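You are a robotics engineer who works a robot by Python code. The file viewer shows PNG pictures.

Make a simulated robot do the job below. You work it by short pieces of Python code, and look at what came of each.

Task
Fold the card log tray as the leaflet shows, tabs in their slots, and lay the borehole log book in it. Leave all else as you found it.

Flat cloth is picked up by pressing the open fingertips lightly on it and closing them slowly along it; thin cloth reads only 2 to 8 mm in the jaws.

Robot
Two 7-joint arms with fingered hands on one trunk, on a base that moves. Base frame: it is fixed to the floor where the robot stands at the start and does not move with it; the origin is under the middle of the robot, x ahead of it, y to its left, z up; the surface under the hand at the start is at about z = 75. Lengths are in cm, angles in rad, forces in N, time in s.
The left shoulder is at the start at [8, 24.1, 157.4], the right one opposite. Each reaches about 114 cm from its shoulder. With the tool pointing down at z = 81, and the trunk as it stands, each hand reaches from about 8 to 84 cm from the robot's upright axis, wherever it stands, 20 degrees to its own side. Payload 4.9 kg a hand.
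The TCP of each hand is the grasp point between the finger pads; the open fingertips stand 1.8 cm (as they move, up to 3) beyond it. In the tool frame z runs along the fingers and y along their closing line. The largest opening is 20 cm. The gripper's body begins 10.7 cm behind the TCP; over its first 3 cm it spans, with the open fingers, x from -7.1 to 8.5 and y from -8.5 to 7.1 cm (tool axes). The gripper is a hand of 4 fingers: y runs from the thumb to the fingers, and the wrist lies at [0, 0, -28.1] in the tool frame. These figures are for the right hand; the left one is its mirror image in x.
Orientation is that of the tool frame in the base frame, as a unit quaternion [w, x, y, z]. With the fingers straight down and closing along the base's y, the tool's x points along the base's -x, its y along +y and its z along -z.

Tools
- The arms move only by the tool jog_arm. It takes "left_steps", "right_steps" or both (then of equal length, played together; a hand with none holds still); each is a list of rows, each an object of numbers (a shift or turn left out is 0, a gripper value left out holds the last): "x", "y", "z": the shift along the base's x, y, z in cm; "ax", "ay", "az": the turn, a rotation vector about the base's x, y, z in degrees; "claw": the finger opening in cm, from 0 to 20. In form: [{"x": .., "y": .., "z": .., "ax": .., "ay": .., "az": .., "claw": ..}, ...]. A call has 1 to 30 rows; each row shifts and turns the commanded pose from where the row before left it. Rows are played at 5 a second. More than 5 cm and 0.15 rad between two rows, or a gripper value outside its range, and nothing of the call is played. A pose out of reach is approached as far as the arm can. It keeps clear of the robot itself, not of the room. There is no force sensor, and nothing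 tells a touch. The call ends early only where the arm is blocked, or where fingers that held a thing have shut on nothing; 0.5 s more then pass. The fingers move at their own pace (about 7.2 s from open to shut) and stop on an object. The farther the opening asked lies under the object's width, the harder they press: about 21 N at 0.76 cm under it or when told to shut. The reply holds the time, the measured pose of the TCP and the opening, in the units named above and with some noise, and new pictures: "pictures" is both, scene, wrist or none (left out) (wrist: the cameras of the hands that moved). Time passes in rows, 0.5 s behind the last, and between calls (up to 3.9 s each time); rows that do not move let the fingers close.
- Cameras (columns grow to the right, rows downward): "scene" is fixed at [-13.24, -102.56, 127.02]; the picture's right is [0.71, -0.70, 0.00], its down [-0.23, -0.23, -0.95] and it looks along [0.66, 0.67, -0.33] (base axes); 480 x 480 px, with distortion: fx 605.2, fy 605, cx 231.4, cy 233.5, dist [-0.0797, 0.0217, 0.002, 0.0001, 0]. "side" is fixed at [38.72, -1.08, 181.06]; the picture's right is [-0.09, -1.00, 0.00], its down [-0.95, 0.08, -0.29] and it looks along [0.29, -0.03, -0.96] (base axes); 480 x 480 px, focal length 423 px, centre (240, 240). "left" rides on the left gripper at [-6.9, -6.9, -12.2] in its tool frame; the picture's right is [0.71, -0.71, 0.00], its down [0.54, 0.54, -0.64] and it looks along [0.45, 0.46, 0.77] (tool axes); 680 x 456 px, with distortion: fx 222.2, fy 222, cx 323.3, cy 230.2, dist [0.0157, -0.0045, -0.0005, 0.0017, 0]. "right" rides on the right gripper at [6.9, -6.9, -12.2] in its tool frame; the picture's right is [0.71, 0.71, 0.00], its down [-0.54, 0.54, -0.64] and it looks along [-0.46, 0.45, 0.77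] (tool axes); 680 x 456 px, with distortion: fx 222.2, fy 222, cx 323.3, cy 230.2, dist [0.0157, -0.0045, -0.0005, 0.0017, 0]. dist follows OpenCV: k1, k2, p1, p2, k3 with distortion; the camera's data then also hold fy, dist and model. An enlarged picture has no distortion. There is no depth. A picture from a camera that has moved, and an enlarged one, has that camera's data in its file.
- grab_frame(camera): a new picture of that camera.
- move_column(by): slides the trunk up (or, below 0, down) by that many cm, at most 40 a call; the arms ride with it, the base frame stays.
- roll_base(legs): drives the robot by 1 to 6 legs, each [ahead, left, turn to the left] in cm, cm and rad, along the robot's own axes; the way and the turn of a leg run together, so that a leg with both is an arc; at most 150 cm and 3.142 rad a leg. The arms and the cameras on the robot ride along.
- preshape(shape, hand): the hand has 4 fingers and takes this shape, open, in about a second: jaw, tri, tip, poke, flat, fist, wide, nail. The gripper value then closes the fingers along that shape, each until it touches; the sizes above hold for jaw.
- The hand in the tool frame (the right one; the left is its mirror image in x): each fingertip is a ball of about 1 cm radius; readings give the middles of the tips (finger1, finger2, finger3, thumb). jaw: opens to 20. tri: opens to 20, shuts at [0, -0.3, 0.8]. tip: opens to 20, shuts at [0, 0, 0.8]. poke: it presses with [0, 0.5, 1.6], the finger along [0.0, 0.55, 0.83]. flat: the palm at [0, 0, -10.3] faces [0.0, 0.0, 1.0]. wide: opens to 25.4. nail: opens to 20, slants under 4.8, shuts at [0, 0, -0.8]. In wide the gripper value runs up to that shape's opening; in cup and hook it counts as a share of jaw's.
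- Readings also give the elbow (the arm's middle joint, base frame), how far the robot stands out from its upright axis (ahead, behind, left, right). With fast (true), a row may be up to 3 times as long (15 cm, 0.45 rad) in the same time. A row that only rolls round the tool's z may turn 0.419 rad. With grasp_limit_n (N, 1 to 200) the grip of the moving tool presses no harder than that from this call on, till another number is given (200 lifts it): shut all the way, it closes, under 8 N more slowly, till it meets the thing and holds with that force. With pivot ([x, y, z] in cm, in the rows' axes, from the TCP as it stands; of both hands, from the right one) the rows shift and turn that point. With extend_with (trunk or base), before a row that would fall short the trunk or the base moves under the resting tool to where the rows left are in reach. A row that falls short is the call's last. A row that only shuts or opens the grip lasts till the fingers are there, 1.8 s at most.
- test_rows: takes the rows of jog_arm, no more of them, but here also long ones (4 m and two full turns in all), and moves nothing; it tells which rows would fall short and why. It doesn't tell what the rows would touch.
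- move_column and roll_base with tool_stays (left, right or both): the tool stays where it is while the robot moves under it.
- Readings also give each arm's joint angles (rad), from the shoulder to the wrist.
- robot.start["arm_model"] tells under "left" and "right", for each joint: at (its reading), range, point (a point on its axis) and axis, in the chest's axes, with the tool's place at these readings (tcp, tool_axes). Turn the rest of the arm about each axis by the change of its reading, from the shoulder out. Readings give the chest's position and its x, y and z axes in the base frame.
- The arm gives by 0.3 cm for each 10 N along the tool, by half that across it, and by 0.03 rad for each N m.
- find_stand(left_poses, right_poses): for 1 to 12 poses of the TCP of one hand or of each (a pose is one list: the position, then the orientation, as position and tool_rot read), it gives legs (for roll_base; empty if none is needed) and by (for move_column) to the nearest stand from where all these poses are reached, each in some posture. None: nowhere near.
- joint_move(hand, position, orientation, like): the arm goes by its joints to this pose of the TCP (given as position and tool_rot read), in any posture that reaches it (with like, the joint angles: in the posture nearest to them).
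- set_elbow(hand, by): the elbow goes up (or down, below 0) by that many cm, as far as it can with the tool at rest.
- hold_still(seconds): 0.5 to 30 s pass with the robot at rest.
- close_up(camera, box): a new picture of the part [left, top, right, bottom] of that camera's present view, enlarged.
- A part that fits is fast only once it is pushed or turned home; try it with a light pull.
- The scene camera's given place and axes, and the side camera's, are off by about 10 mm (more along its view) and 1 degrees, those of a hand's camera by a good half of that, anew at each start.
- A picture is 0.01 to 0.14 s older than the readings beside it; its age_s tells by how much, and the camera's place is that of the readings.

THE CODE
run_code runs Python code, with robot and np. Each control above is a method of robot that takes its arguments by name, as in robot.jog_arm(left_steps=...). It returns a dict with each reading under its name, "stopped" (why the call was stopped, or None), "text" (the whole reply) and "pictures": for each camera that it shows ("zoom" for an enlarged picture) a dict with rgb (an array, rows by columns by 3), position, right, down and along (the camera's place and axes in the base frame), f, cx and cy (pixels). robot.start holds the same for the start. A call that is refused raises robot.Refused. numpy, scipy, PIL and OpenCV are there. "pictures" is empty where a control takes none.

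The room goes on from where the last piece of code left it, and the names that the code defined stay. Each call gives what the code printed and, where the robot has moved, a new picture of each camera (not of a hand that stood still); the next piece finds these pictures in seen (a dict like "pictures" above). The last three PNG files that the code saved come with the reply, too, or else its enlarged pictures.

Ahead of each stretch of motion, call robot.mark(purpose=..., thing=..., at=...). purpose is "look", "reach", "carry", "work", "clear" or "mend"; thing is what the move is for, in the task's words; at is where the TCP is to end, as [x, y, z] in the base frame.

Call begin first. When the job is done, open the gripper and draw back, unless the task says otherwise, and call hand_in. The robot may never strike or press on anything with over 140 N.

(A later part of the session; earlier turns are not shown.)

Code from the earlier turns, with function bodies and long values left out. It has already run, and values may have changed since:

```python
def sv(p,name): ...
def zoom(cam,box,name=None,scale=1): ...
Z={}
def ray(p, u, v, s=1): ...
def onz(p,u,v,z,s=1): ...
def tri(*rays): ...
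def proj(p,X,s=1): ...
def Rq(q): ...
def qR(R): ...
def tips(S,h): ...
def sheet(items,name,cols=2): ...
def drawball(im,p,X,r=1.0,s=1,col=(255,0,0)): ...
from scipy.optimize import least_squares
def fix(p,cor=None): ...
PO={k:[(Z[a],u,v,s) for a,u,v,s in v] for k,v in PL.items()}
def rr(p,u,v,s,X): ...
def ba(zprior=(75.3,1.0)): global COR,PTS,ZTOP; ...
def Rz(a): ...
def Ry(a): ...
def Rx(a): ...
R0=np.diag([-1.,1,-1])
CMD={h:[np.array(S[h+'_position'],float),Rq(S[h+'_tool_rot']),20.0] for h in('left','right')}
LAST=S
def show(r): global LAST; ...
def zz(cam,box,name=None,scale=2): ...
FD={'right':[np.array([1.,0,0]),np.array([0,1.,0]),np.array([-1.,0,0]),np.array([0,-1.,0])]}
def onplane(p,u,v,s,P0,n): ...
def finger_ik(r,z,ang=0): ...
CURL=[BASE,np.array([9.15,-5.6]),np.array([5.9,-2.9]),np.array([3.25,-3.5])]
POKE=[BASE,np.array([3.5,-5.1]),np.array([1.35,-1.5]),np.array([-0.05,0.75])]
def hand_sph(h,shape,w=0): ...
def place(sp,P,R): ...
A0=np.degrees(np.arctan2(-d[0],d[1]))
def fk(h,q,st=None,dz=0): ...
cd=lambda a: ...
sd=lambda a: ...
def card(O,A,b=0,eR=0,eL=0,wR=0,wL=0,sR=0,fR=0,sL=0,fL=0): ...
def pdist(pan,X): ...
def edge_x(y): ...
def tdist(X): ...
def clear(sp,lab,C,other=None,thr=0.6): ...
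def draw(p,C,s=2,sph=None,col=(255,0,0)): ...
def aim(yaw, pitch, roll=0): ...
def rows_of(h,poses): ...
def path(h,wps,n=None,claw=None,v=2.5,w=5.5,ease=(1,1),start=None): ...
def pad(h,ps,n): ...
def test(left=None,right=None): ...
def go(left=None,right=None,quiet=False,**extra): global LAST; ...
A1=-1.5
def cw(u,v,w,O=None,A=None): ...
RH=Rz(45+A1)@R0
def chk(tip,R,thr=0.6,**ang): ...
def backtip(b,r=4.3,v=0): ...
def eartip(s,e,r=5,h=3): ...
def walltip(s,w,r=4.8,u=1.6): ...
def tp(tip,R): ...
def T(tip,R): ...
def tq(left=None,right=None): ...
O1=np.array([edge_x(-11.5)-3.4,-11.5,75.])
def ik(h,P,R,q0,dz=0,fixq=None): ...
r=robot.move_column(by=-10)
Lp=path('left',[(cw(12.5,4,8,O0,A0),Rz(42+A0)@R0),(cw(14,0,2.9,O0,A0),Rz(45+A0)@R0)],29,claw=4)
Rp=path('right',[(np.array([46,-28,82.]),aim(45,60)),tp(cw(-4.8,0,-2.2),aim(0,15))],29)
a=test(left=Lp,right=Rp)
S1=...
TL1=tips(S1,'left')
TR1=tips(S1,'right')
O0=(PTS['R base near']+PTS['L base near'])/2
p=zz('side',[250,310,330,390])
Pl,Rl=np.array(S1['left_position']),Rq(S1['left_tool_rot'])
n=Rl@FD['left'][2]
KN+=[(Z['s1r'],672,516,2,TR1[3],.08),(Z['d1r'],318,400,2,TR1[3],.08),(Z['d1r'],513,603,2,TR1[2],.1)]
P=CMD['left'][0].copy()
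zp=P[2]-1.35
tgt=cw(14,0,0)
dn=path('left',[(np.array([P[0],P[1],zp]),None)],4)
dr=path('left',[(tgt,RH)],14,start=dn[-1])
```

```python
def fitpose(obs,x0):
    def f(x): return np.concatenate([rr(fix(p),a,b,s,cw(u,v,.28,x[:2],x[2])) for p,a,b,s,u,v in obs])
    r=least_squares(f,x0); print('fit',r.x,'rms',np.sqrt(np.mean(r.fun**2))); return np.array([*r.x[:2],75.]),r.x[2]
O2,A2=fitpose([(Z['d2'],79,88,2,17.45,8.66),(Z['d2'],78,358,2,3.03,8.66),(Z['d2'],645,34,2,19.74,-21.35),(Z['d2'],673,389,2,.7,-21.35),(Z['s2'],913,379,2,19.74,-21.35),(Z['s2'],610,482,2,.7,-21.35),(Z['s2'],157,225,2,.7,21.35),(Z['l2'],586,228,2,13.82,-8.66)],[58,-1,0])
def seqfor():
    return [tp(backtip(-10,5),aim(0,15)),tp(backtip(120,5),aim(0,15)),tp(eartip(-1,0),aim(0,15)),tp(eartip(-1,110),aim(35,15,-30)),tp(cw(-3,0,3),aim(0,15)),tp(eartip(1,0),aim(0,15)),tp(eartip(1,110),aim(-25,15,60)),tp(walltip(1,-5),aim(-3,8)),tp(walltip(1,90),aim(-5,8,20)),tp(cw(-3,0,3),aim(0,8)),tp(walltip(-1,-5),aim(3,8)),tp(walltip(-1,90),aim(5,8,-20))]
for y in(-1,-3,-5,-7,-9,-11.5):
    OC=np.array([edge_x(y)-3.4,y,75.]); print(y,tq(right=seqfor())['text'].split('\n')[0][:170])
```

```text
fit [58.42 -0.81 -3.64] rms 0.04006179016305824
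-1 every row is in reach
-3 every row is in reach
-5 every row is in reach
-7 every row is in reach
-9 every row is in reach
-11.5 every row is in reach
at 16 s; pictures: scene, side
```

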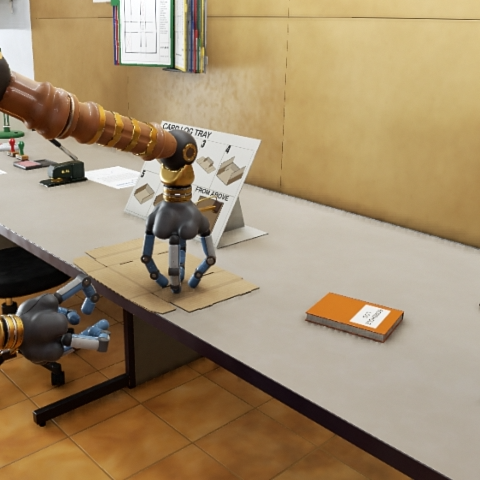

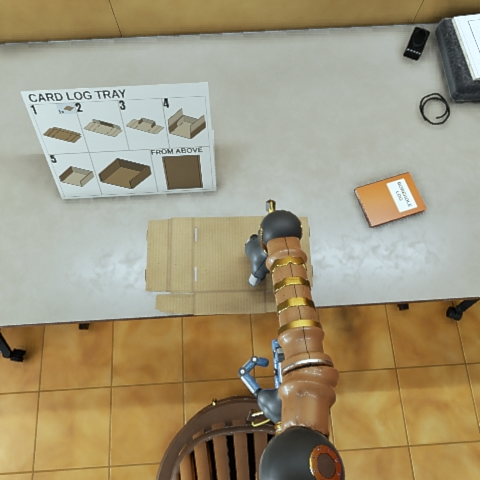

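```python
CMD['left'][0]=CMD['left'][0]+[-.1,.15,.18]; CMD['right'][0]=CMD['right'][0]+[-.2,0,.14]
O1=np.array([edge_x(-1.8)-3.5,-1.8,75.]); A1=-1.5; OC,AC=O1,A1
FAR=np.array([-3.,-3.,0.8])   # middle of finger1 and thumb at opening 10
def hook(u,h,O,A,tilt=4.4):
    R=Rz(A)@Ry(tilt)@Rz(45)@R0
    return (cw(u,0,h,O,A)-R@FAR,R)
w=[(CMD['left'][0]+[.4,.4,1.8],None),hook(21.6,2.6,O2,A2),hook(21.9,0.86,O2,A2)]
Lp=path('left',w,16); Lp=[(p[0],p[1],4 if i<2 else 10) for i,p in enumerate(Lp)]
print(Lp[-1][0]+np.array([e*6+[0,0,.8] for e in FD['left']])@Lp[-1][1].T)
Rp=path('right',[tp(cw(-4.8,0,-2.2),aim(0,15))],16)
a=tq(left=Lp,right=Rp); print(a['text'].split('\n')[0])
if a['text'].startswith('every'):
    robot.mark(purpose='mend',thing='card log tray: take it by its far edge',at=Lp[-1][0].round(1).tolist())
    go(left=Lp,right=Rp); print(tips(LAST,'left'))
    tz=tips(LAST,'left')[:,2]
    if max(tz[0],tz[3])<76.1 and min(tz[1],tz[2])>76.35:
        Lp=path('left',[hook(20.98,0.86,O1,A1)],13)
        robot.mark(purpose='work',thing='card log tray: pull it over the table edge',at=Lp[-1][0].round(1).tolist())
        go(left=Lp); print(tips(LAST,'left'))
def views(C,sb=[30,190,260,420],db=[130,205,335,410],hand='left',hb=[60,0,620,376]):
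    Z['l']=zz(hand,hb); draw(Z['l'],C,2).save('a.png')
    Z['s']=zz('scene',sb); draw(Z['s'],C,2).save('b.png')
    Z['d']=zz('side',db); draw(Z['d'],C,2).save('c.png')
views(card(O1,A1))
```

```text
[[80.55  2.04 75.86]
 [72.1   2.58 76.51]
 [71.56 -5.89 76.51]
 [80.01 -6.43 75.86]]
every row is in reach
t 19.5 stopped None
left [76.37 -2.03 77.15] err [ 0.25 -0.1   0.17] rot [ 0.3  -0.74 -0.01] w 9.85 q [-0.602, 1.012, 1.417, 0.443, -1.183, -1.197, 2.407] elb [42.2, 5.81, 124.31]
   tips [[-6.0, 0.16, 0.85], [-0.02, 5.91, 0.94], [5.97, -0.1, 0.78], [-0.02, -5.81, 0.81]]
right [44.29 -1.67 72.86] err [ 0.01  0.05 -0.09] rot [ 0.28  0.11 -0.09] w 0.02 q [-0.155, -0.421, -0.49, 1.389, 1.11, 0.724, -1.031] elb [-7.1, -24.58, 105.25]
   tips [[3.43, 0.06, -3.85], [0.05, 3.4, -3.84], [-3.4, 0.01, -3.84], [-0.03, -0.06, 0.79]]
[[80.71  2.07 76.06]
 [72.43  2.43 76.5 ]
 [71.91 -6.04 76.61]
 [80.16 -6.37 76.05]]
t 22.6 stopped None
left [66.97 -2.08 77.21] err [0.35 0.16 0.23] rot [ 0.14 -0.72 -0.03] w 9.98 q [-1.035, 0.935, 1.627, 1.077, -1.025, -1.304, 2.176] elb [29.81, -4.49, 120.88]
   tips [[-6.08, 0.03, 0.75], [-0.02, 5.91, 0.94], [5.97, -0.1, 0.78], [-0.04, -5.99, 0.8]]
right [44.34 -1.7  72.87] err [ 0.06  0.02 -0.08] rot [ 0.28  0.11 -0.09] w 0.02 q [-0.157, -0.421, -0.49, 1.388, 1.108, 0.724, -1.031] elb [-7.04, -24.58, 105.21]
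   tips [[3.43, 0.06, -3.85], [0.05, 3.4, -3.84], [-3.4, 0.01, -3.84], [-0.03, -0.06, 0.79]]
[[71.3   2.13 76.2 ]
 [62.87  2.23 76.55]
 [62.66 -6.26 76.69]
 [71.06 -6.39 76.13]]
at 23 s; pictures: scene, right, left, side, a.png, b.png, c.png
```

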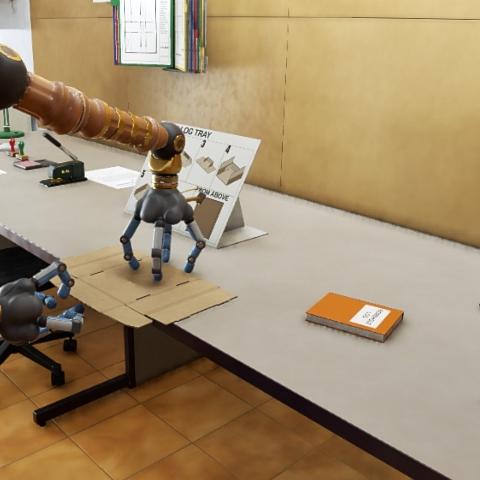

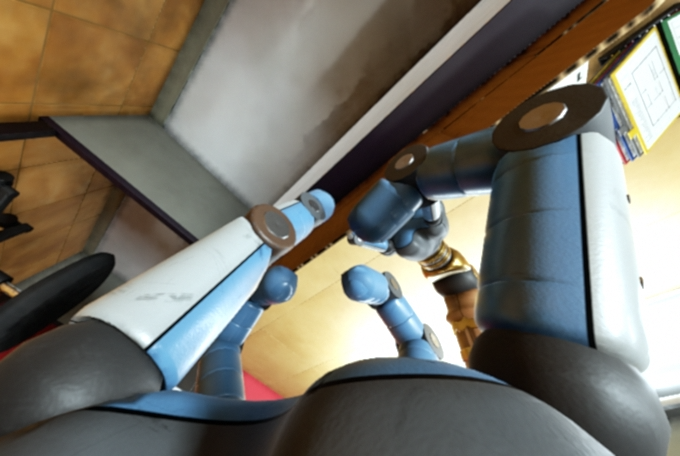

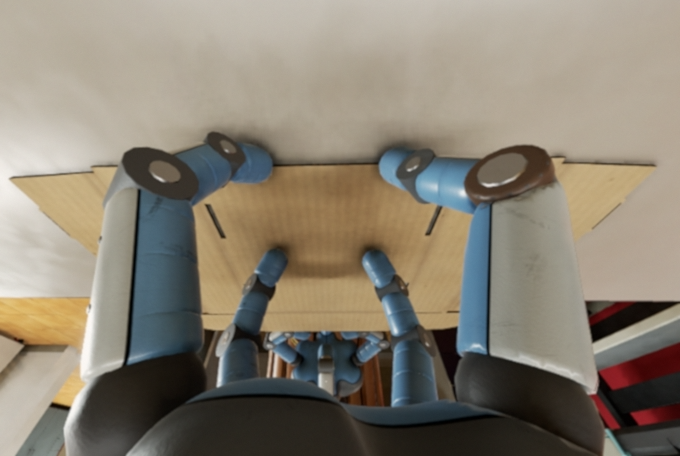

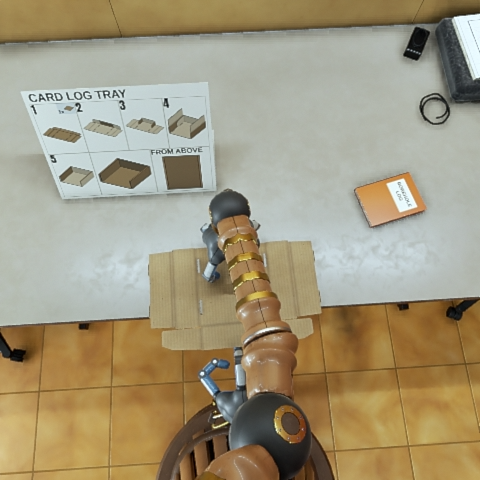

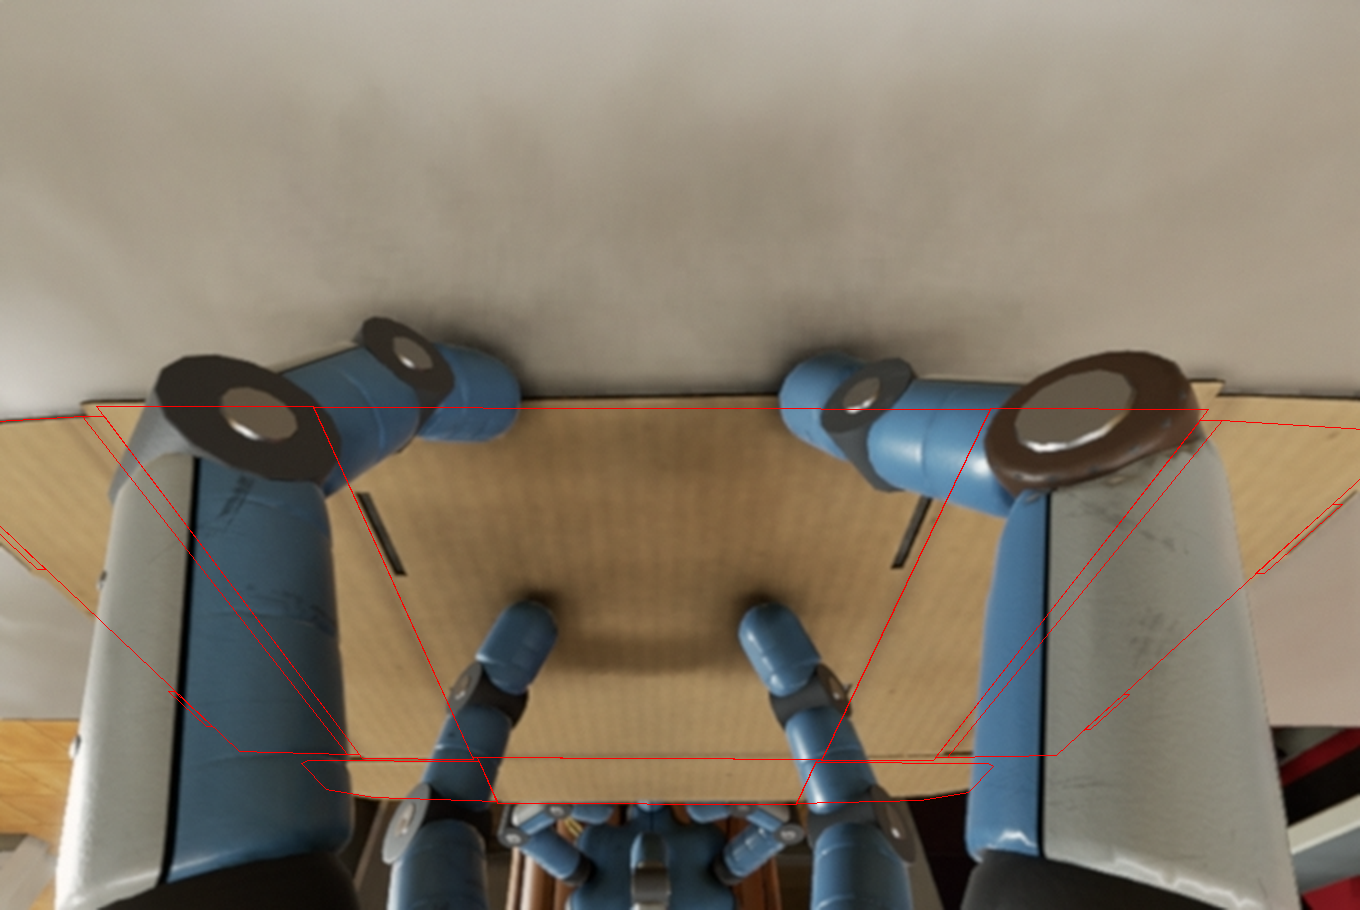

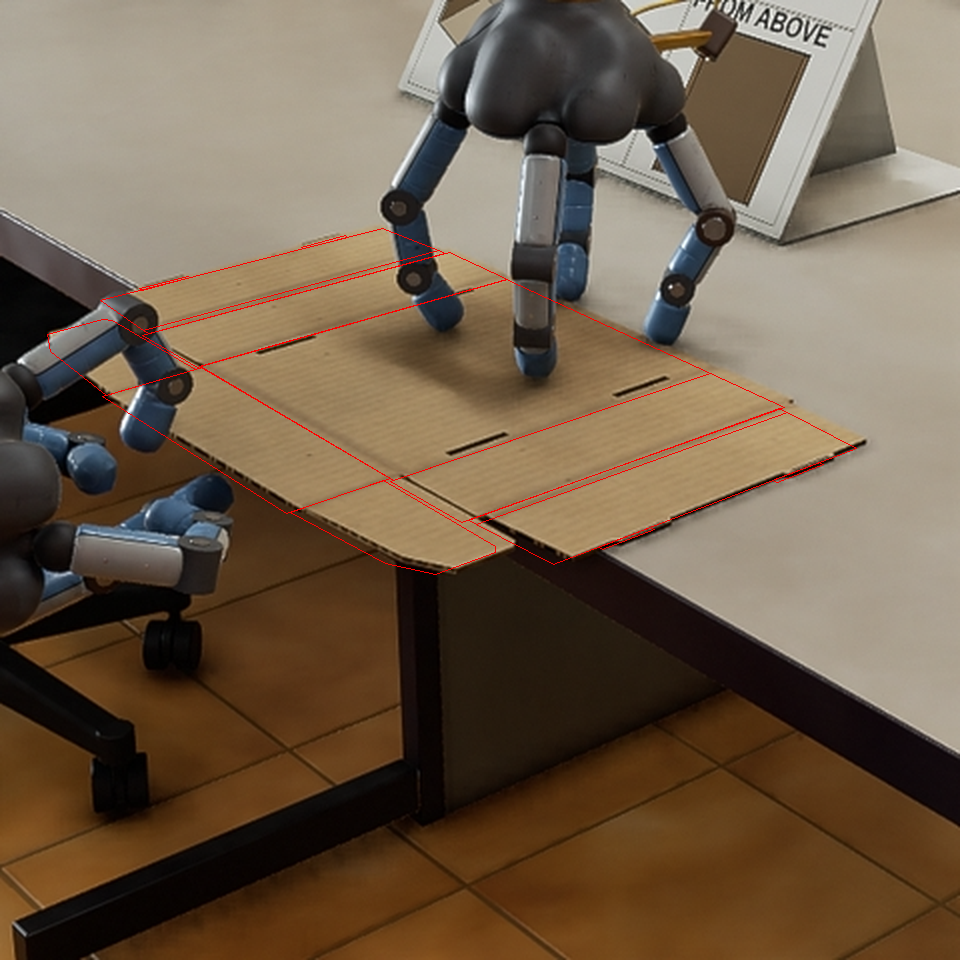

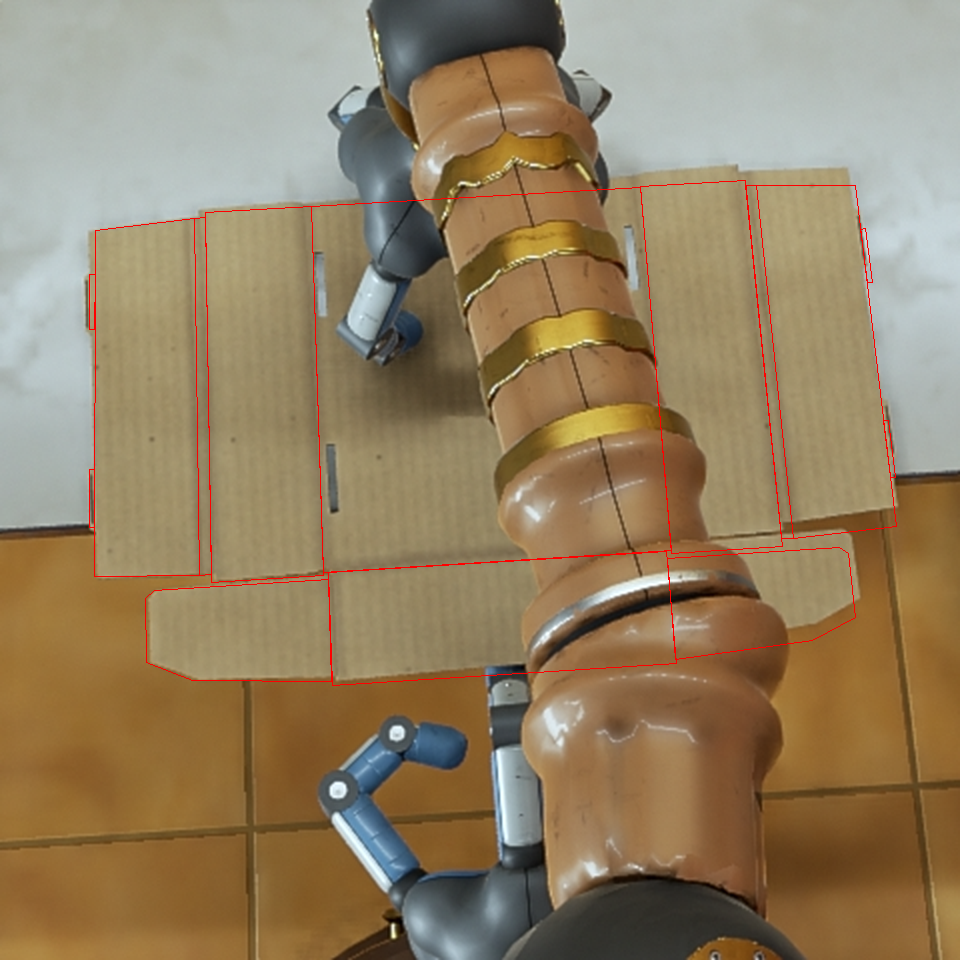

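```python
w=[hook(20.15,0.78,O1,A1-0.5),hook(20.15,0.80,O1,A1-0.5,-1.0)]
Lp=path('left',w[:1],3); Lp+=path('left',w[1:],4,start=Lp[-1])
robot.mark(purpose='work',thing='card log tray: hold its base down',at=Lp[-1][0].round(1).tolist())
go(left=Lp); print(tips(LAST,'left'))
views(None)
```

```text
t 24.5 stopped None
left [65.89 -2.46 77.22] err [ 0.19 -0.11  0.69] rot [-0.07  0.96  0.18] w 10.01 q [-1.121, 0.923, 1.672, 1.178, -0.983, -1.258, 2.138] elb [27.49, -5.89, 119.9]
   tips [[-5.92, 0.0, 0.73], [-0.13, 5.99, 0.64], [5.97, -0.1, 0.78], [-0.04, -5.99, 0.8]]
right [44.32 -1.7  72.86] err [ 0.04  0.02 -0.09] rot [ 0.28  0.11 -0.09] w 0.02 q [-0.157, -0.419, -0.49, 1.386, 1.11, 0.724, -1.03] elb [-7.04, -24.58, 105.21]
   tips [[3.43, 0.06, -3.85], [0.05, 3.4, -3.84], [-3.4, 0.01, -3.84], [-0.03, -0.06, 0.79]]
[[70.21  1.59 76.49]
 [61.89  2.   76.57]
 [61.61 -6.62 76.44]
 [70.02 -6.8  76.43]]
at 24 s; pictures: scene, left, side, a.png, b.png, c.png
```

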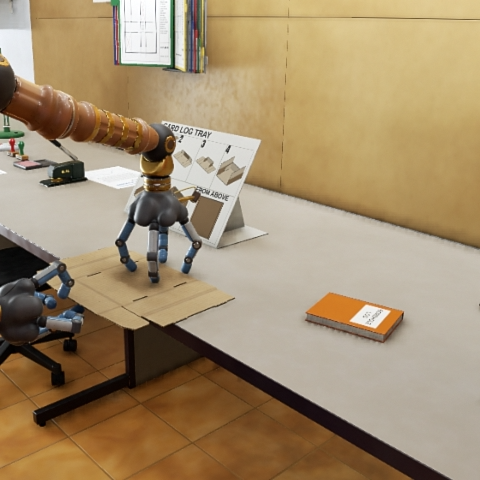

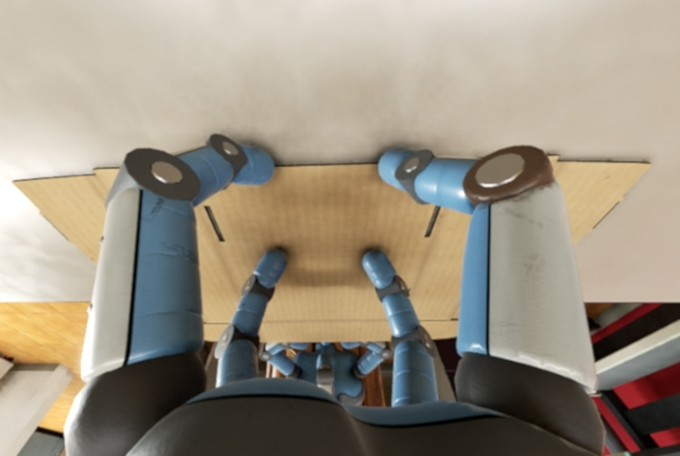

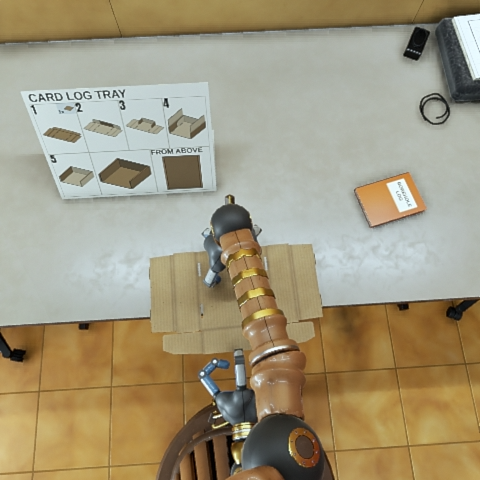

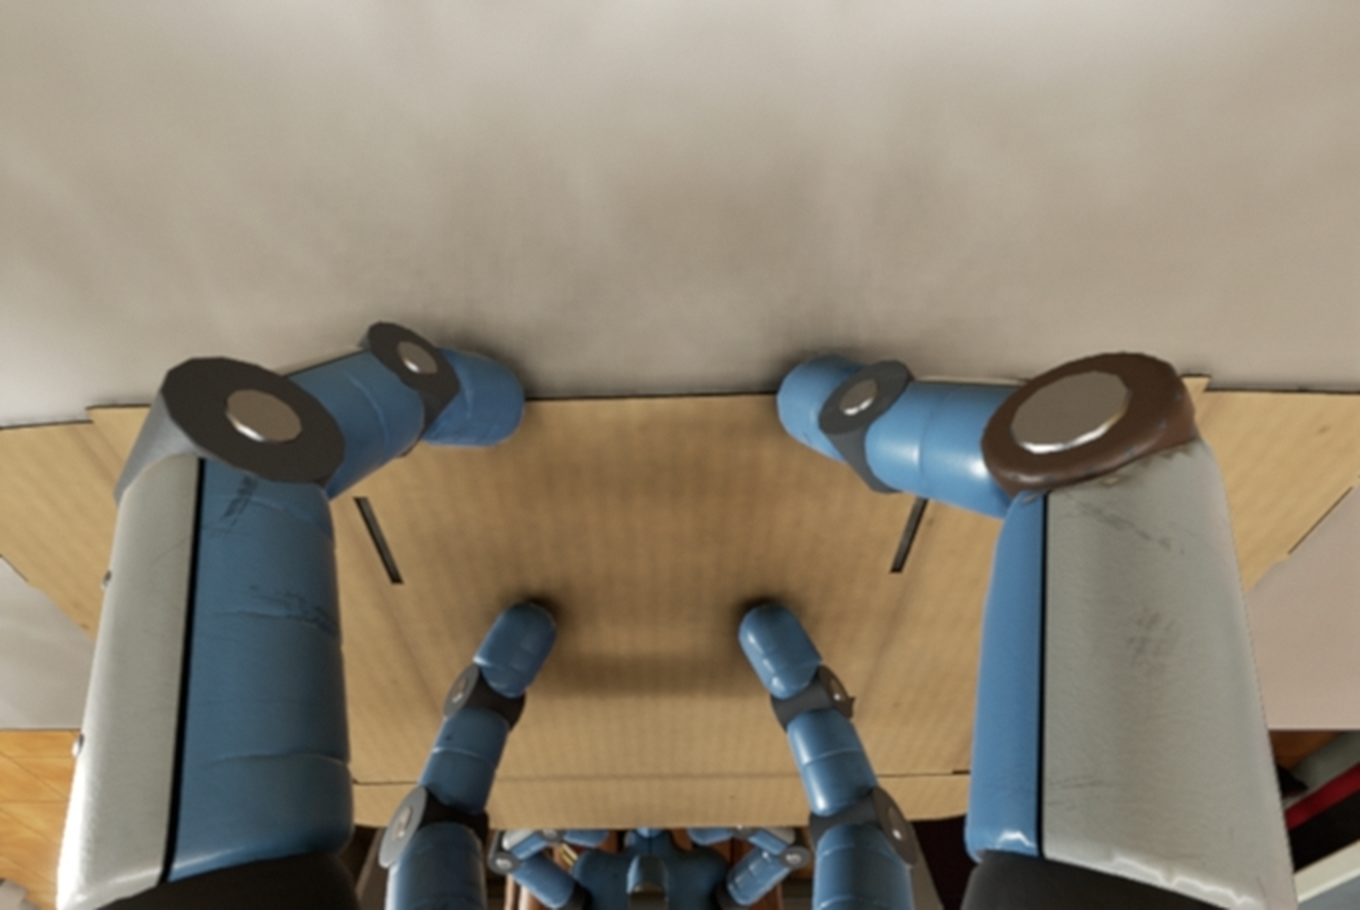

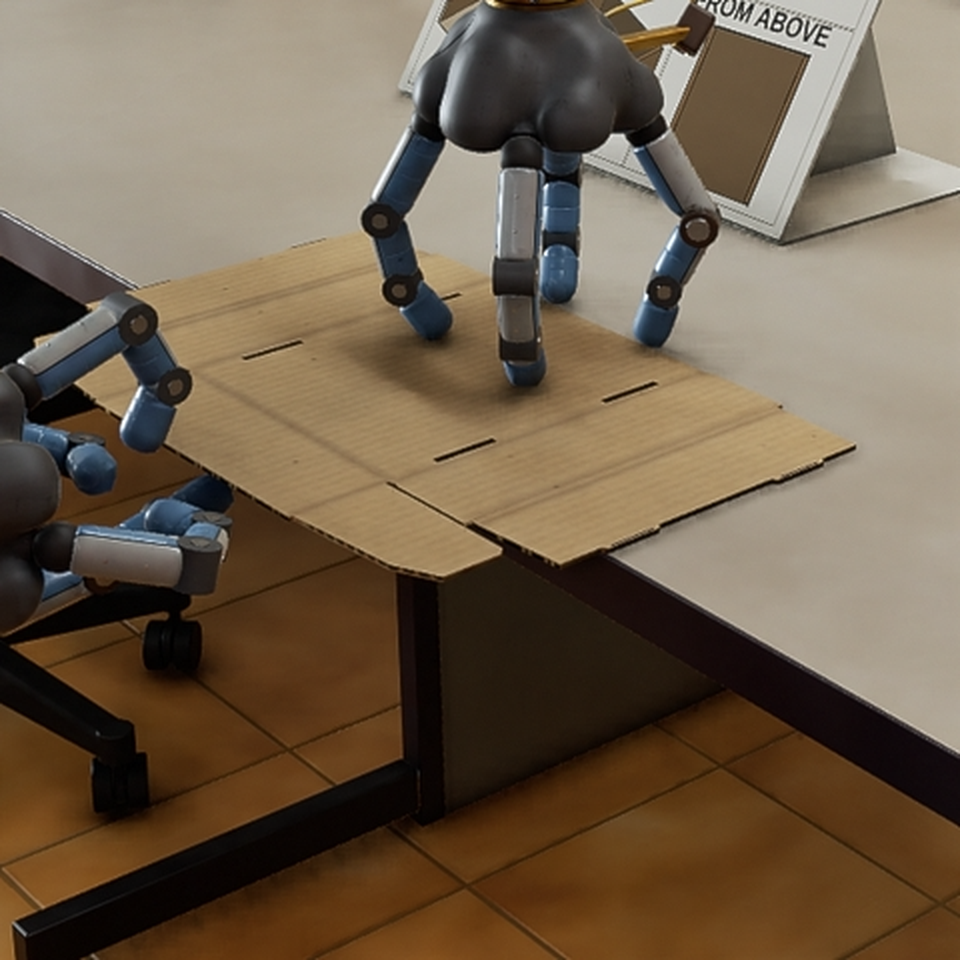

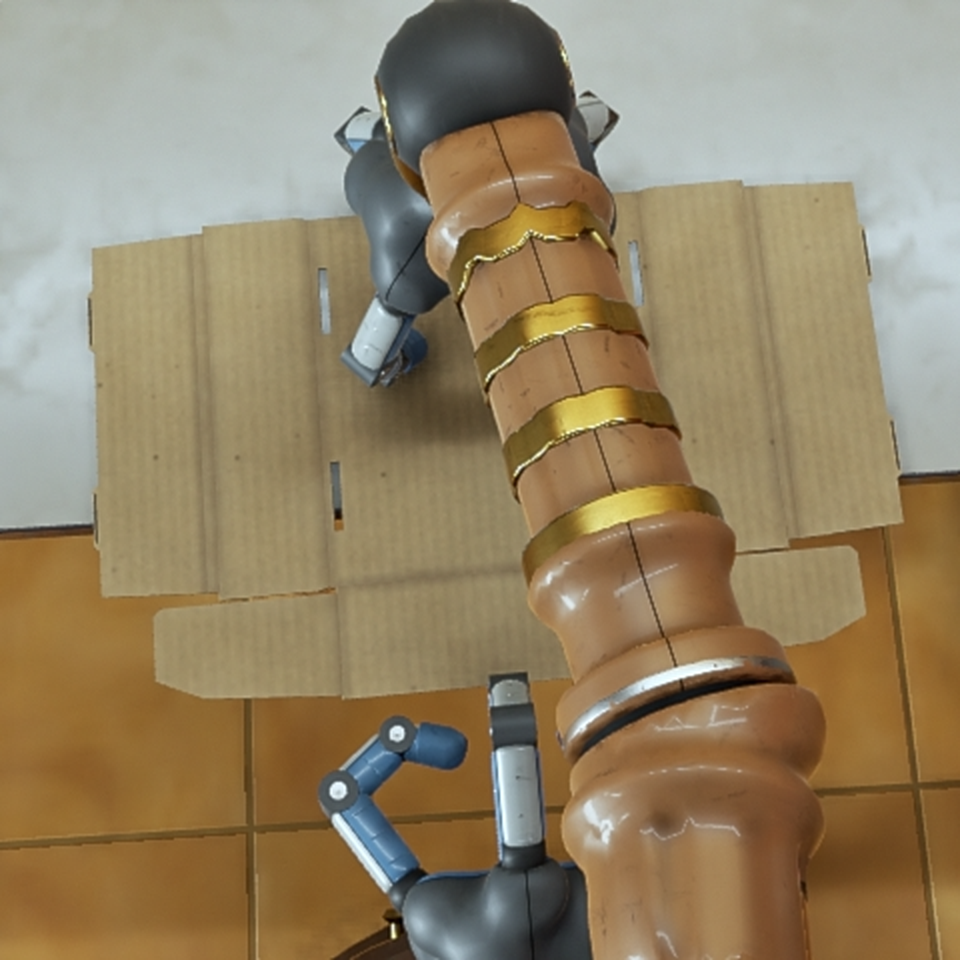

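```python
D,Sx,Lx=Z['d'],Z['s'],Z['l']
OC,AC=fitpose([(D,92,249,2,19.74,21.35),(D,102,597,2,.7,21.35),(D,852,182,2,19.74,-21.35),(D,903,522,2,.7,-21.35),(D,322,268,2,17.45,8.66),(D,338,530,2,3.03,8.66),(Sx,856,446,2,19.74,-21.35),(Sx,558,563,2,.7,-21.35),(Sx,243,358,2,3.03,8.66),(Sx,436,459,2,3.03,-8.66)],[49,-2,0])
ob=[(86,408,20.42,15.2),(1211,376,20.42,-15.2),(360,498,17.45,8.66),(397,583,13.82,8.66),(896,572,13.82,-8.66)]
def f(x):
    q=fix(Lx); q['position']=q['position']+x
    return np.concatenate([rr(q,a,b,2,cw(u,v,.27)) for a,b,u,v in ob])
r=least_squares(f,np.zeros(3)); print('hand offset by camera',r.x,np.abs(r.fun).max())
p=zz('scene',[110,245,200,295]); draw(p,None,2,tips(LAST,'left')).save('a.png')
print([onz(fix(D),u,v,75,2) for u,v in((0,529),(90,525),(905,475),(958,472))], LAST['chest position'],LAST['chest axes'])
```

```text
fit [49.34 -2.16  0.13] rms 0.037099353307612354
hand offset by camera [0.07 0.09 0.04] 0.066241545013634
[array([54.03, 24.53, 75.  ]), array([53.82, 19.74, 75.  ]), array([ 52.62, -24.07,  75.  ]), array([ 52.53, -26.94,  75.  ])] [0.2, -0.15, 147.44] [[1.0, 0.0, -0.0012], [0.0, 1.0, 0.001], [0.0012, -0.001, 1.0]]
at 24 s; pictures: a.png
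```

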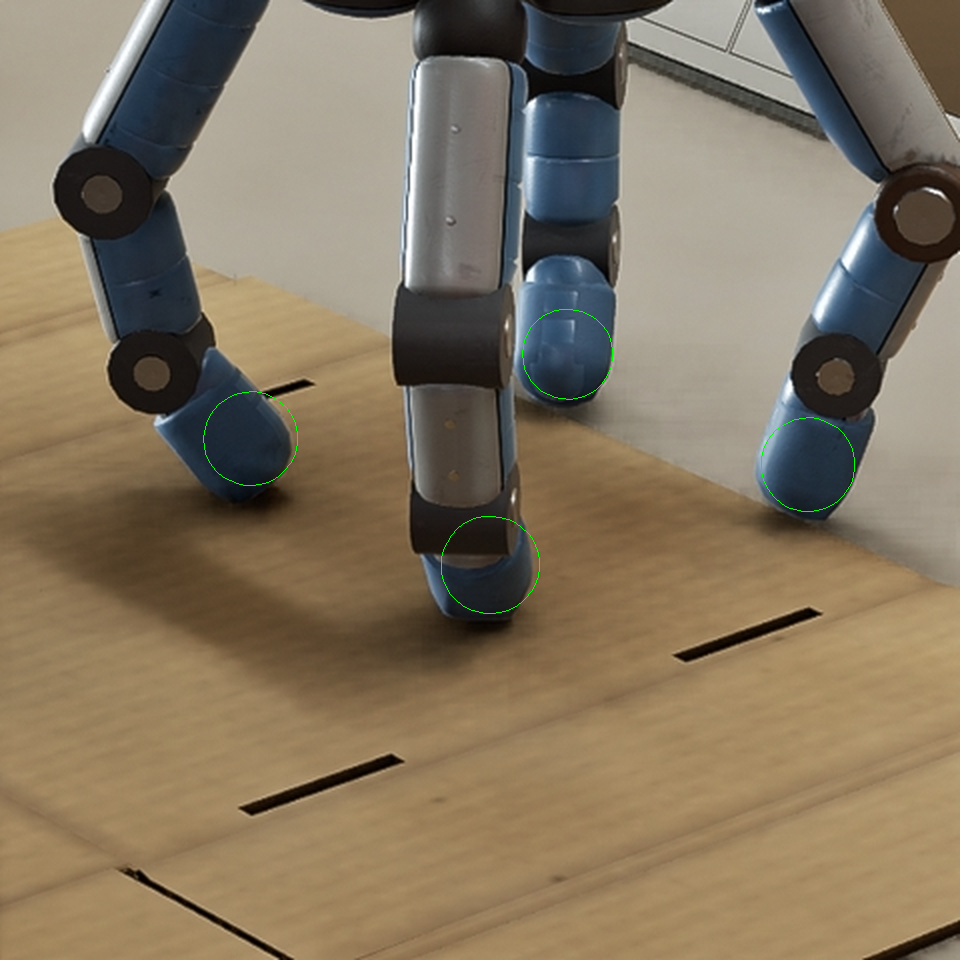

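```python
CURL[2]=np.array([5.9,-2.95]);CURL[3]=np.array([3.4,-3.85])
def hand_sph(h,shape,w=0):
    if shape=='poke': fs=[CURL]*3+[POKE]
    else:
        r=w/2+1; af=np.radians(np.interp(r,[1,3,6,11],[-45,-48,-42,4])); at=np.radians(np.interp(r,[1,3,6,11],[-33,-32,-22,5]))
        fs=[finger_ik(r,0.8,af)]*3+[finger_ik(r,0.8,at)]
    out=[];lab=[]
    for k,(e,f) in enumerate(zip(FD[h],fs)):
        for i,(ra,rb,n) in enumerate(((1.4,1.4,6),(1.35,1.2,4),(1.2,1.0,3))):
            for t in np.arange(n)/n:
                q=f[i]*(1-t)+f[i+1]*t; out.append([*(e*q[0]+[0,0,q[1]]),ra*(1-t)+rb*t]); lab.append(f'f{k}.{i}')
        out.append([*(e*f[3][0]+[0,0,f[3][1]]),1.0]); lab.append(f'tip{k}')
    for a in np.arange(8)*np.pi/4:
        for z in(-12.6,-14.5):
            out.append([5.7*np.cos(a),5.7*np.sin(a),z,2.3]);lab.append('body')
    for z in(-15,-19,-23,-28): out.append([0,0,z,4.6]);lab.append('wrist')
    out.append([6.9*FD[h][0][0],-6.9,-13,2.0]);lab.append('cam')
    return np.array(out),np.array(lab)
PK,PKL=hand_sph('right','poke'); JL,JLL=hand_sph('left','jaw',10); HOLD=place(JL,np.array(LAST['left_position']),Rq(LAST['left_tool_rot']))
TIPK=np.array([0,-.05,.8])
RB=aim(0,15)
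for b in(0,20,45,90,108): print(b,chk(backtip(b,4.8),RB,b=b))
Rp=path('right',[tp(backtip(b,4.8,.4),RB) for b in(0,15,30,45,60,75,90,105)],14)
robot.mark(purpose='work',thing='card log tray: fold the back wall up',at=Rp[-1][0].round(1).tolist())
go(right=Rp)
pA=zz('scene',[50,215,200,365]); draw(pA,card(OC,AC,b=105),2,tips(LAST,'right')).save('a.png')
go(right=path('right',[tp(cw(-3.6,-1.5,4.3),RB)],5))
pB=zz('scene',[50,215,200,365]); draw(pB,card(OC,AC,b=90),2).save('b.png')
pC=zz('side',[130,205,335,410]); draw(pC,card(OC,AC,b=90),2).save('c.png')
```

```text
0 ['back/f3.2:0.08', 'back/tip3:-0.11']
20 ['back/f3.2:0.37', 'back/tip3:-0.10']
45 ['back/tip3:-0.06']
90 ['back/tip3:0.02']
108 ['back/tip3:0.06']
t 27.8 stopped None
left [65.93 -2.43 77.24] err [ 0.23 -0.08  0.71] rot [0.18 0.93 0.07] w 10.01 q [-1.121, 0.923, 1.67, 1.176, -0.986, -1.257, 2.142] elb [27.49, -5.89, 119.9]
   tips [[-6.0, 0.05, 0.73], [-0.01, 5.93, 0.8], [5.97, -0.1, 0.78], [-0.04, -5.99, 0.8]]
right [48.86 -1.65 80.67] err [0.   0.11 0.33] rot [ 0.16 -0.23 -0.08] w 0.02 q [-0.086, -0.459, -0.485, 1.627, 1.288, 0.583, -1.321] elb [-8.56, -23.81, 105.53]
   tips [[3.43, 0.06, -3.85], [0.05, 3.4, -3.84], [-3.4, 0.01, -3.84], [0.0, 0.83, 0.27]]
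t 29.3 stopped None
left [65.94 -2.47 77.27] err [ 0.24 -0.12  0.74] rot [0.03 1.   0.07] w 9.95 q [-1.119, 0.923, 1.67, 1.176, -0.984, -1.26, 2.14] elb [26.94, -6.08, 120.3]
   tips [[-6.0, 0.05, 0.73], [-0.01, 5.93, 0.8], [5.97, -0.1, 0.78], [-0.04, -5.99, 0.8]]
right [45.09 -3.57 79.48] err [ 0.11  0.09 -0.08] rot [ 0.29 -0.    0.02] w 0.02 q [-0.166, -0.524, -0.421, 1.641, 1.222, 0.606, -1.23] elb [-11.04, -25.5, 106.79]
   tips [[3.43, 0.06, -3.85], [0.05, 3.4, -3.84], [-3.4, 0.01, -3.84], [-0.05, -0.42, 0.94]]
at 29 s; pictures: scene, right, side, a.png, b.png, c.png
```

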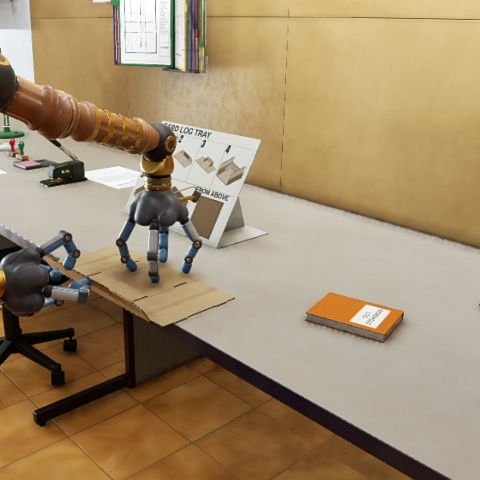

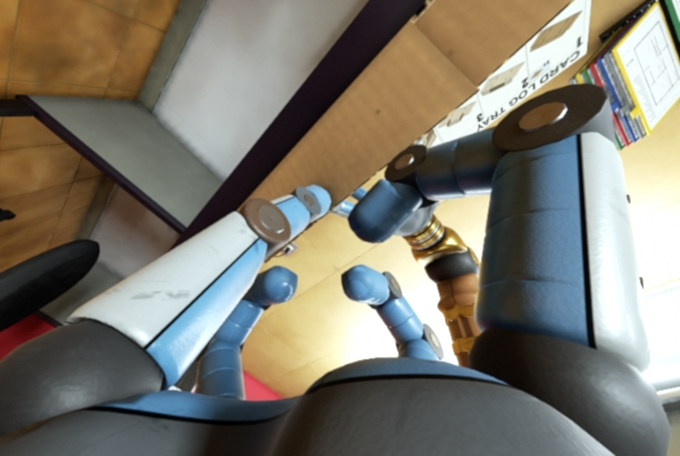

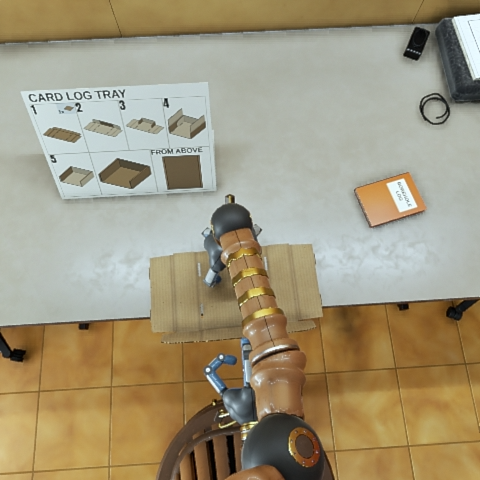

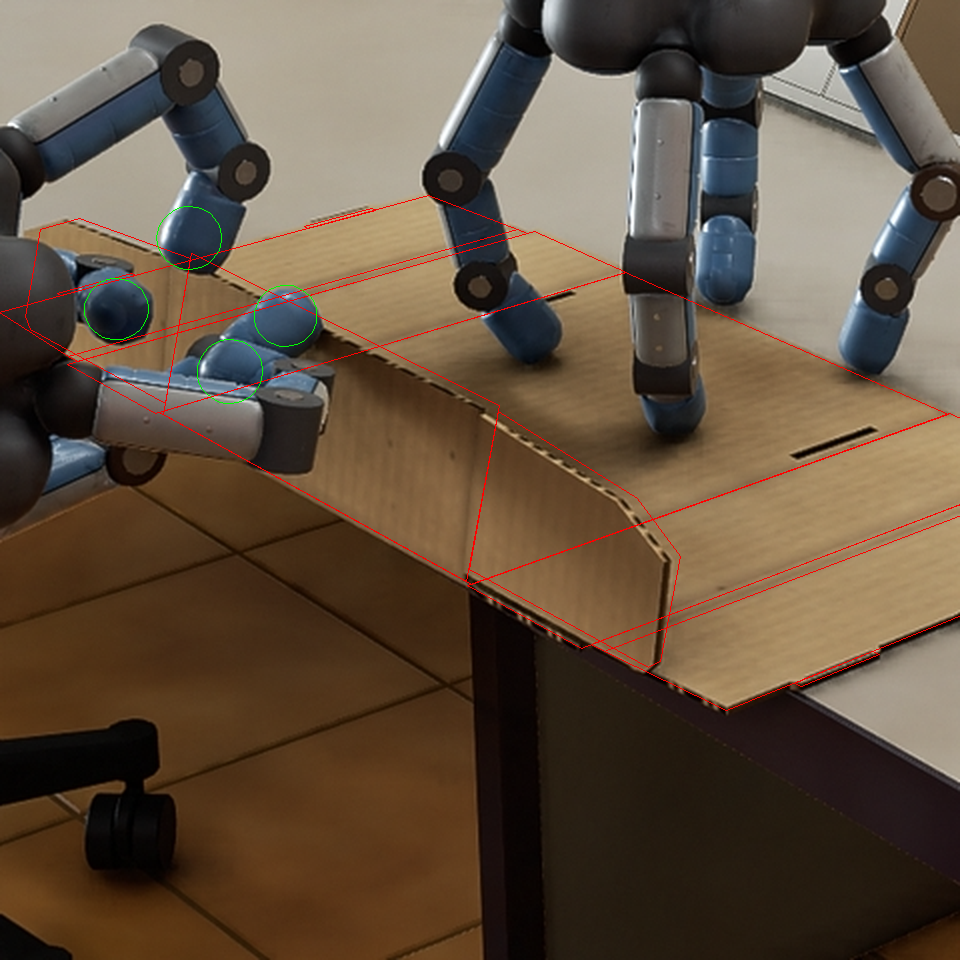

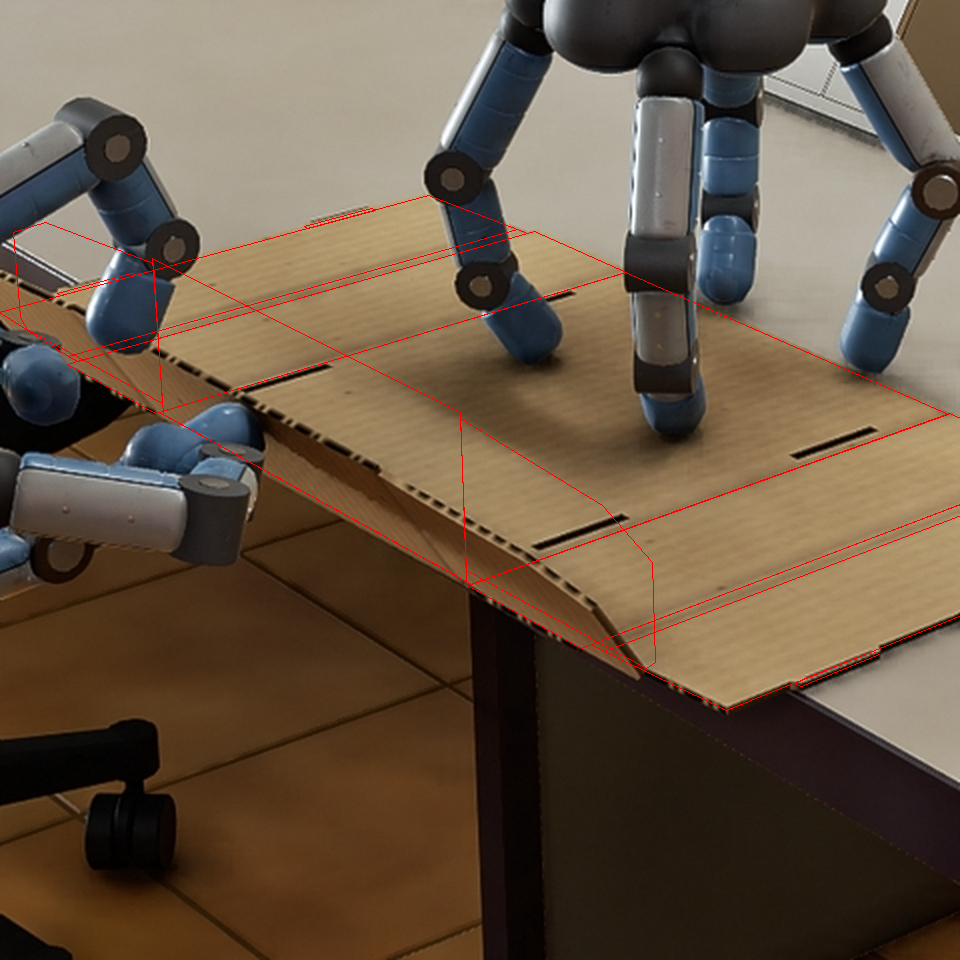

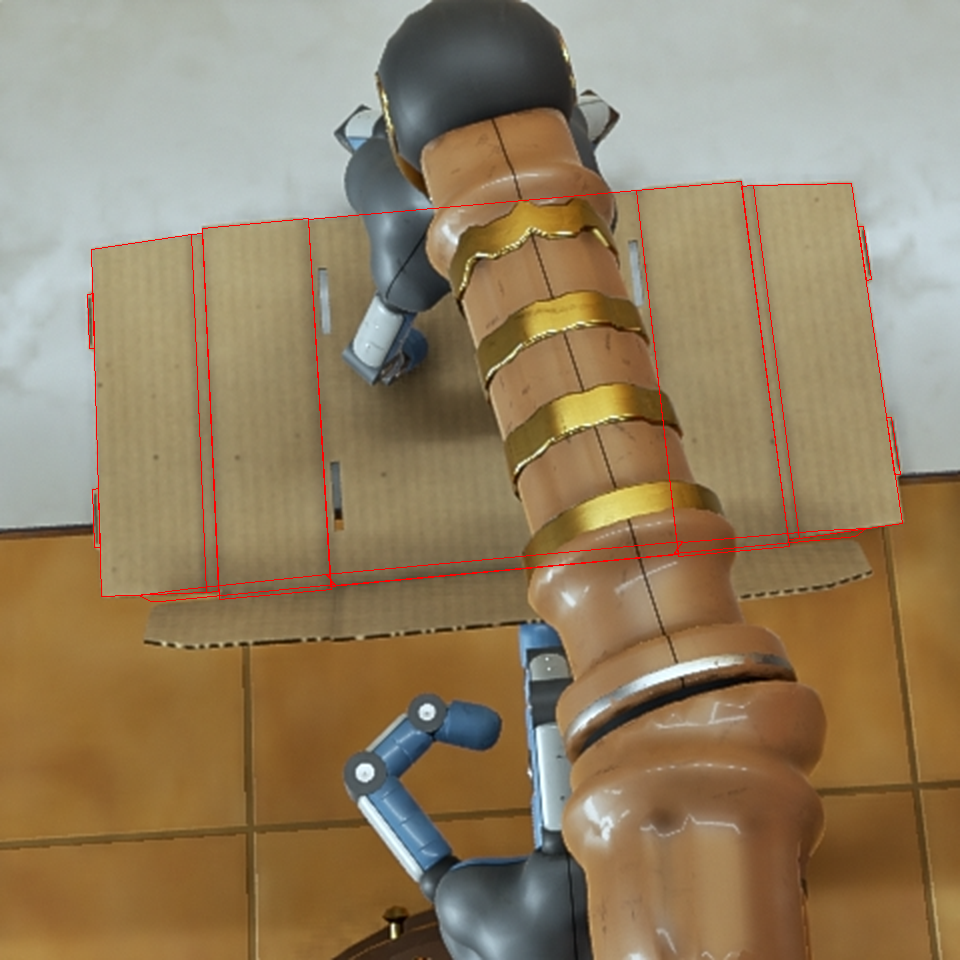

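```python
def fitang(obs,free,**fixed):
    # obs: (pic,u,v,scale,panel,a,b)
    ks=list(free)
    def f(x):
        d=dict(fixed); d.update(zip(ks,x)); O=[d.pop('x',OC[0]),d.pop('y',OC[1])]; A=d.pop('A',AC)
        C=card(O,A,**d)
        return np.concatenate([rr(fix(p),u,v,s,C[k][0]+a*C[k][1]+b*C[k][2]) for p,u,v,s,k,a,b in obs])
    r=least_squares(f,[float(free[k]) for k in ks]); out={k:round(float(v),2) for k,v in zip(ks,r.x)}; print(out,'rms',round(float(np.sqrt(np.mean(r.fun**2))),3)); return out
fitang([(pA,668,561,2,'earR',9.65,4.05),(pA,486,409,2,'back',-9,5.8)],dict(b=100))
fitang([(pB,598,608,2,'earR',9.65,4.05),(pB,380,466,2,'back',-9,5.8),(pC,330,638,2,'back',9,5.8)],dict(b=55))
def chkpath(ps,h='right',sp=None,other=None,thr=.3,**ang):
    for i,p in enumerate(ps):
        s,l=sp or (PK,PKL)
        c=clear(place(s,p[0],p[1]),l,card(OC,AC,**ang),HOLD if other is None else other,thr)
        if c: print(i,c)
for sg in(1,-1):
    w=[tp(cw(-5.6,-1,3.2),aim(0,15,sg*45)),tp(cw(-6.2,-.5,2.4),aim(0,15,sg*110)),tp(cw(-5.6,0,1.8),aim(0,15,sg*180))]
    Rp=path('right',w,26); print(sg,tq(right=Rp)['text'].split('\n')[0])
    nx=[tp(backtip(100,4.5),aim(0,15,180)),tp(backtip(150,4.5),aim(0,35,180)),tp(eartip(-1,0,4,4.3),aim(0,50,180)),tp(eartip(-1,150,4,4.3),aim(0,55,180)),tp(eartip(1,0,4,4.3),aim(10,50,180)),tp(eartip(1,150,4,4.3),aim(0,55,180))]
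    print('  next',tq(right=w+nx)['text'].split('\n')[0])
    chkpath(Rp,b=45)
    print(max(np.linalg.norm([r['ax'],r['ay'],r['az']]) for r in rows_of('right',Rp)))
```

```text
{'b': 98.99} rms 0.054
{'b': 58.1} rms 0.064
1 every row is in reach
  next every row is in reach
0 ['back/f3.2:-0.59', 'back/tip3:-0.91']
1 ['back/f3.2:-0.38', 'back/tip3:-1.11']
2 ['back/f3.2:-0.07', 'back/tip3:-0.88']
3 ['back/tip3:-0.47']
4 ['back/tip3:-0.01']
8.18178701507195
-1 right hand would fall short: row 16, 17, 18, 19, 20, 21, 22, 23, 24, 25 (row 16: the arm would meet the robot's body; short by 0.1 cm and 0.14 rad; another posture of the arm reaches the last pose; with extend_with the robot looks for a place from which the rows are in reach)
  next right hand would fall short: row 2, 3, 4, 5, 6, 7, 8, 9 (row 2: the arm would meet the robot's body; short by 0.1 cm and 0.07 rad; another posture of the arm reaches the last pose; with extend_with the robot looks for a place from which the rows are in reach)
0 ['back/f3.2:-0.59', 'back/tip3:-0.91']
1 ['back/f3.2:-0.38', 'back/tip3:-1.11']
2 ['back/f3.2:-0.07', 'back/tip3:-0.88']
3 ['back/tip3:-0.47']
4 ['back/tip3:-0.01']
8.18178701507195
at 29 s; pictures: scene, side
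```

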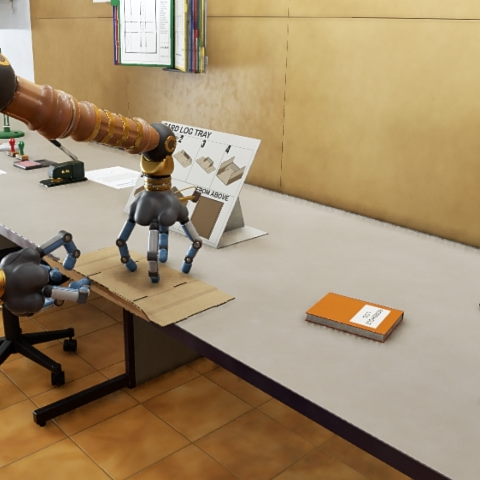

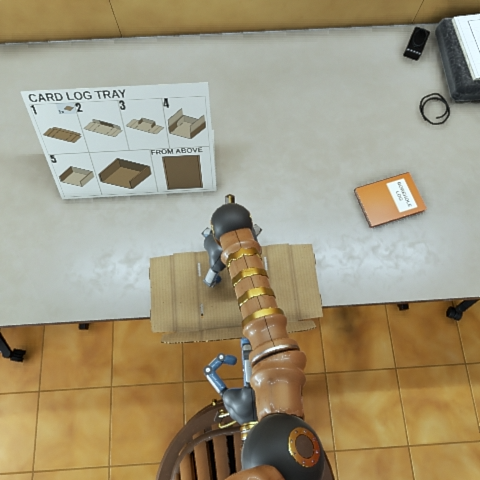

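```python
w=[tp(backtip(42,4.8,-1),aim(0,15,45)),tp(backtip(30,4.6,-.5),aim(0,13,110)),tp(backtip(27,4.6,0),aim(0,10,180))]
Rp=path('right',w,15)
robot.mark(purpose='reach',thing='card log tray: back wall',at=Rp[-1][0].round(1).tolist())
go(right=Rp,fast=True)
pB=zz('scene',[50,215,200,365]); draw(pB,card(OC,AC,b=45),2).save('b.png')
pC=zz('side',[130,205,335,410]); draw(pC,card(OC,AC,b=45),2).save('c.png')
```

```text
t 32.8 stopped None
left [65.94 -2.44 77.27] err [ 0.24 -0.09  0.74] rot [-0.07  0.96  0.07] w 9.96 q [-1.121, 0.923, 1.672, 1.178, -0.981, -1.26, 2.135] elb [27.04, -6.08, 120.36]
   tips [[-6.0, 0.05, 0.73], [-0.01, 5.93, 0.8], [5.97, -0.1, 0.78], [-0.04, -5.99, 0.8]]
right [44.17 -2.32 76.27] err [ 0.1  -0.15 -0.03] rot [ 0.22 -0.02 -0.13] w 0.02 q [-0.574, -0.38, -0.318, 1.433, 1.279, 0.932, 2.068] elb [-3.34, -29.68, 104.61]
   tips [[3.43, 0.06, -3.85], [0.05, 3.4, -3.84], [-3.4, 0.01, -3.84], [0.0, -0.07, 0.78]]
at 33 s; pictures: scene, right, side, b.png, c.png
```

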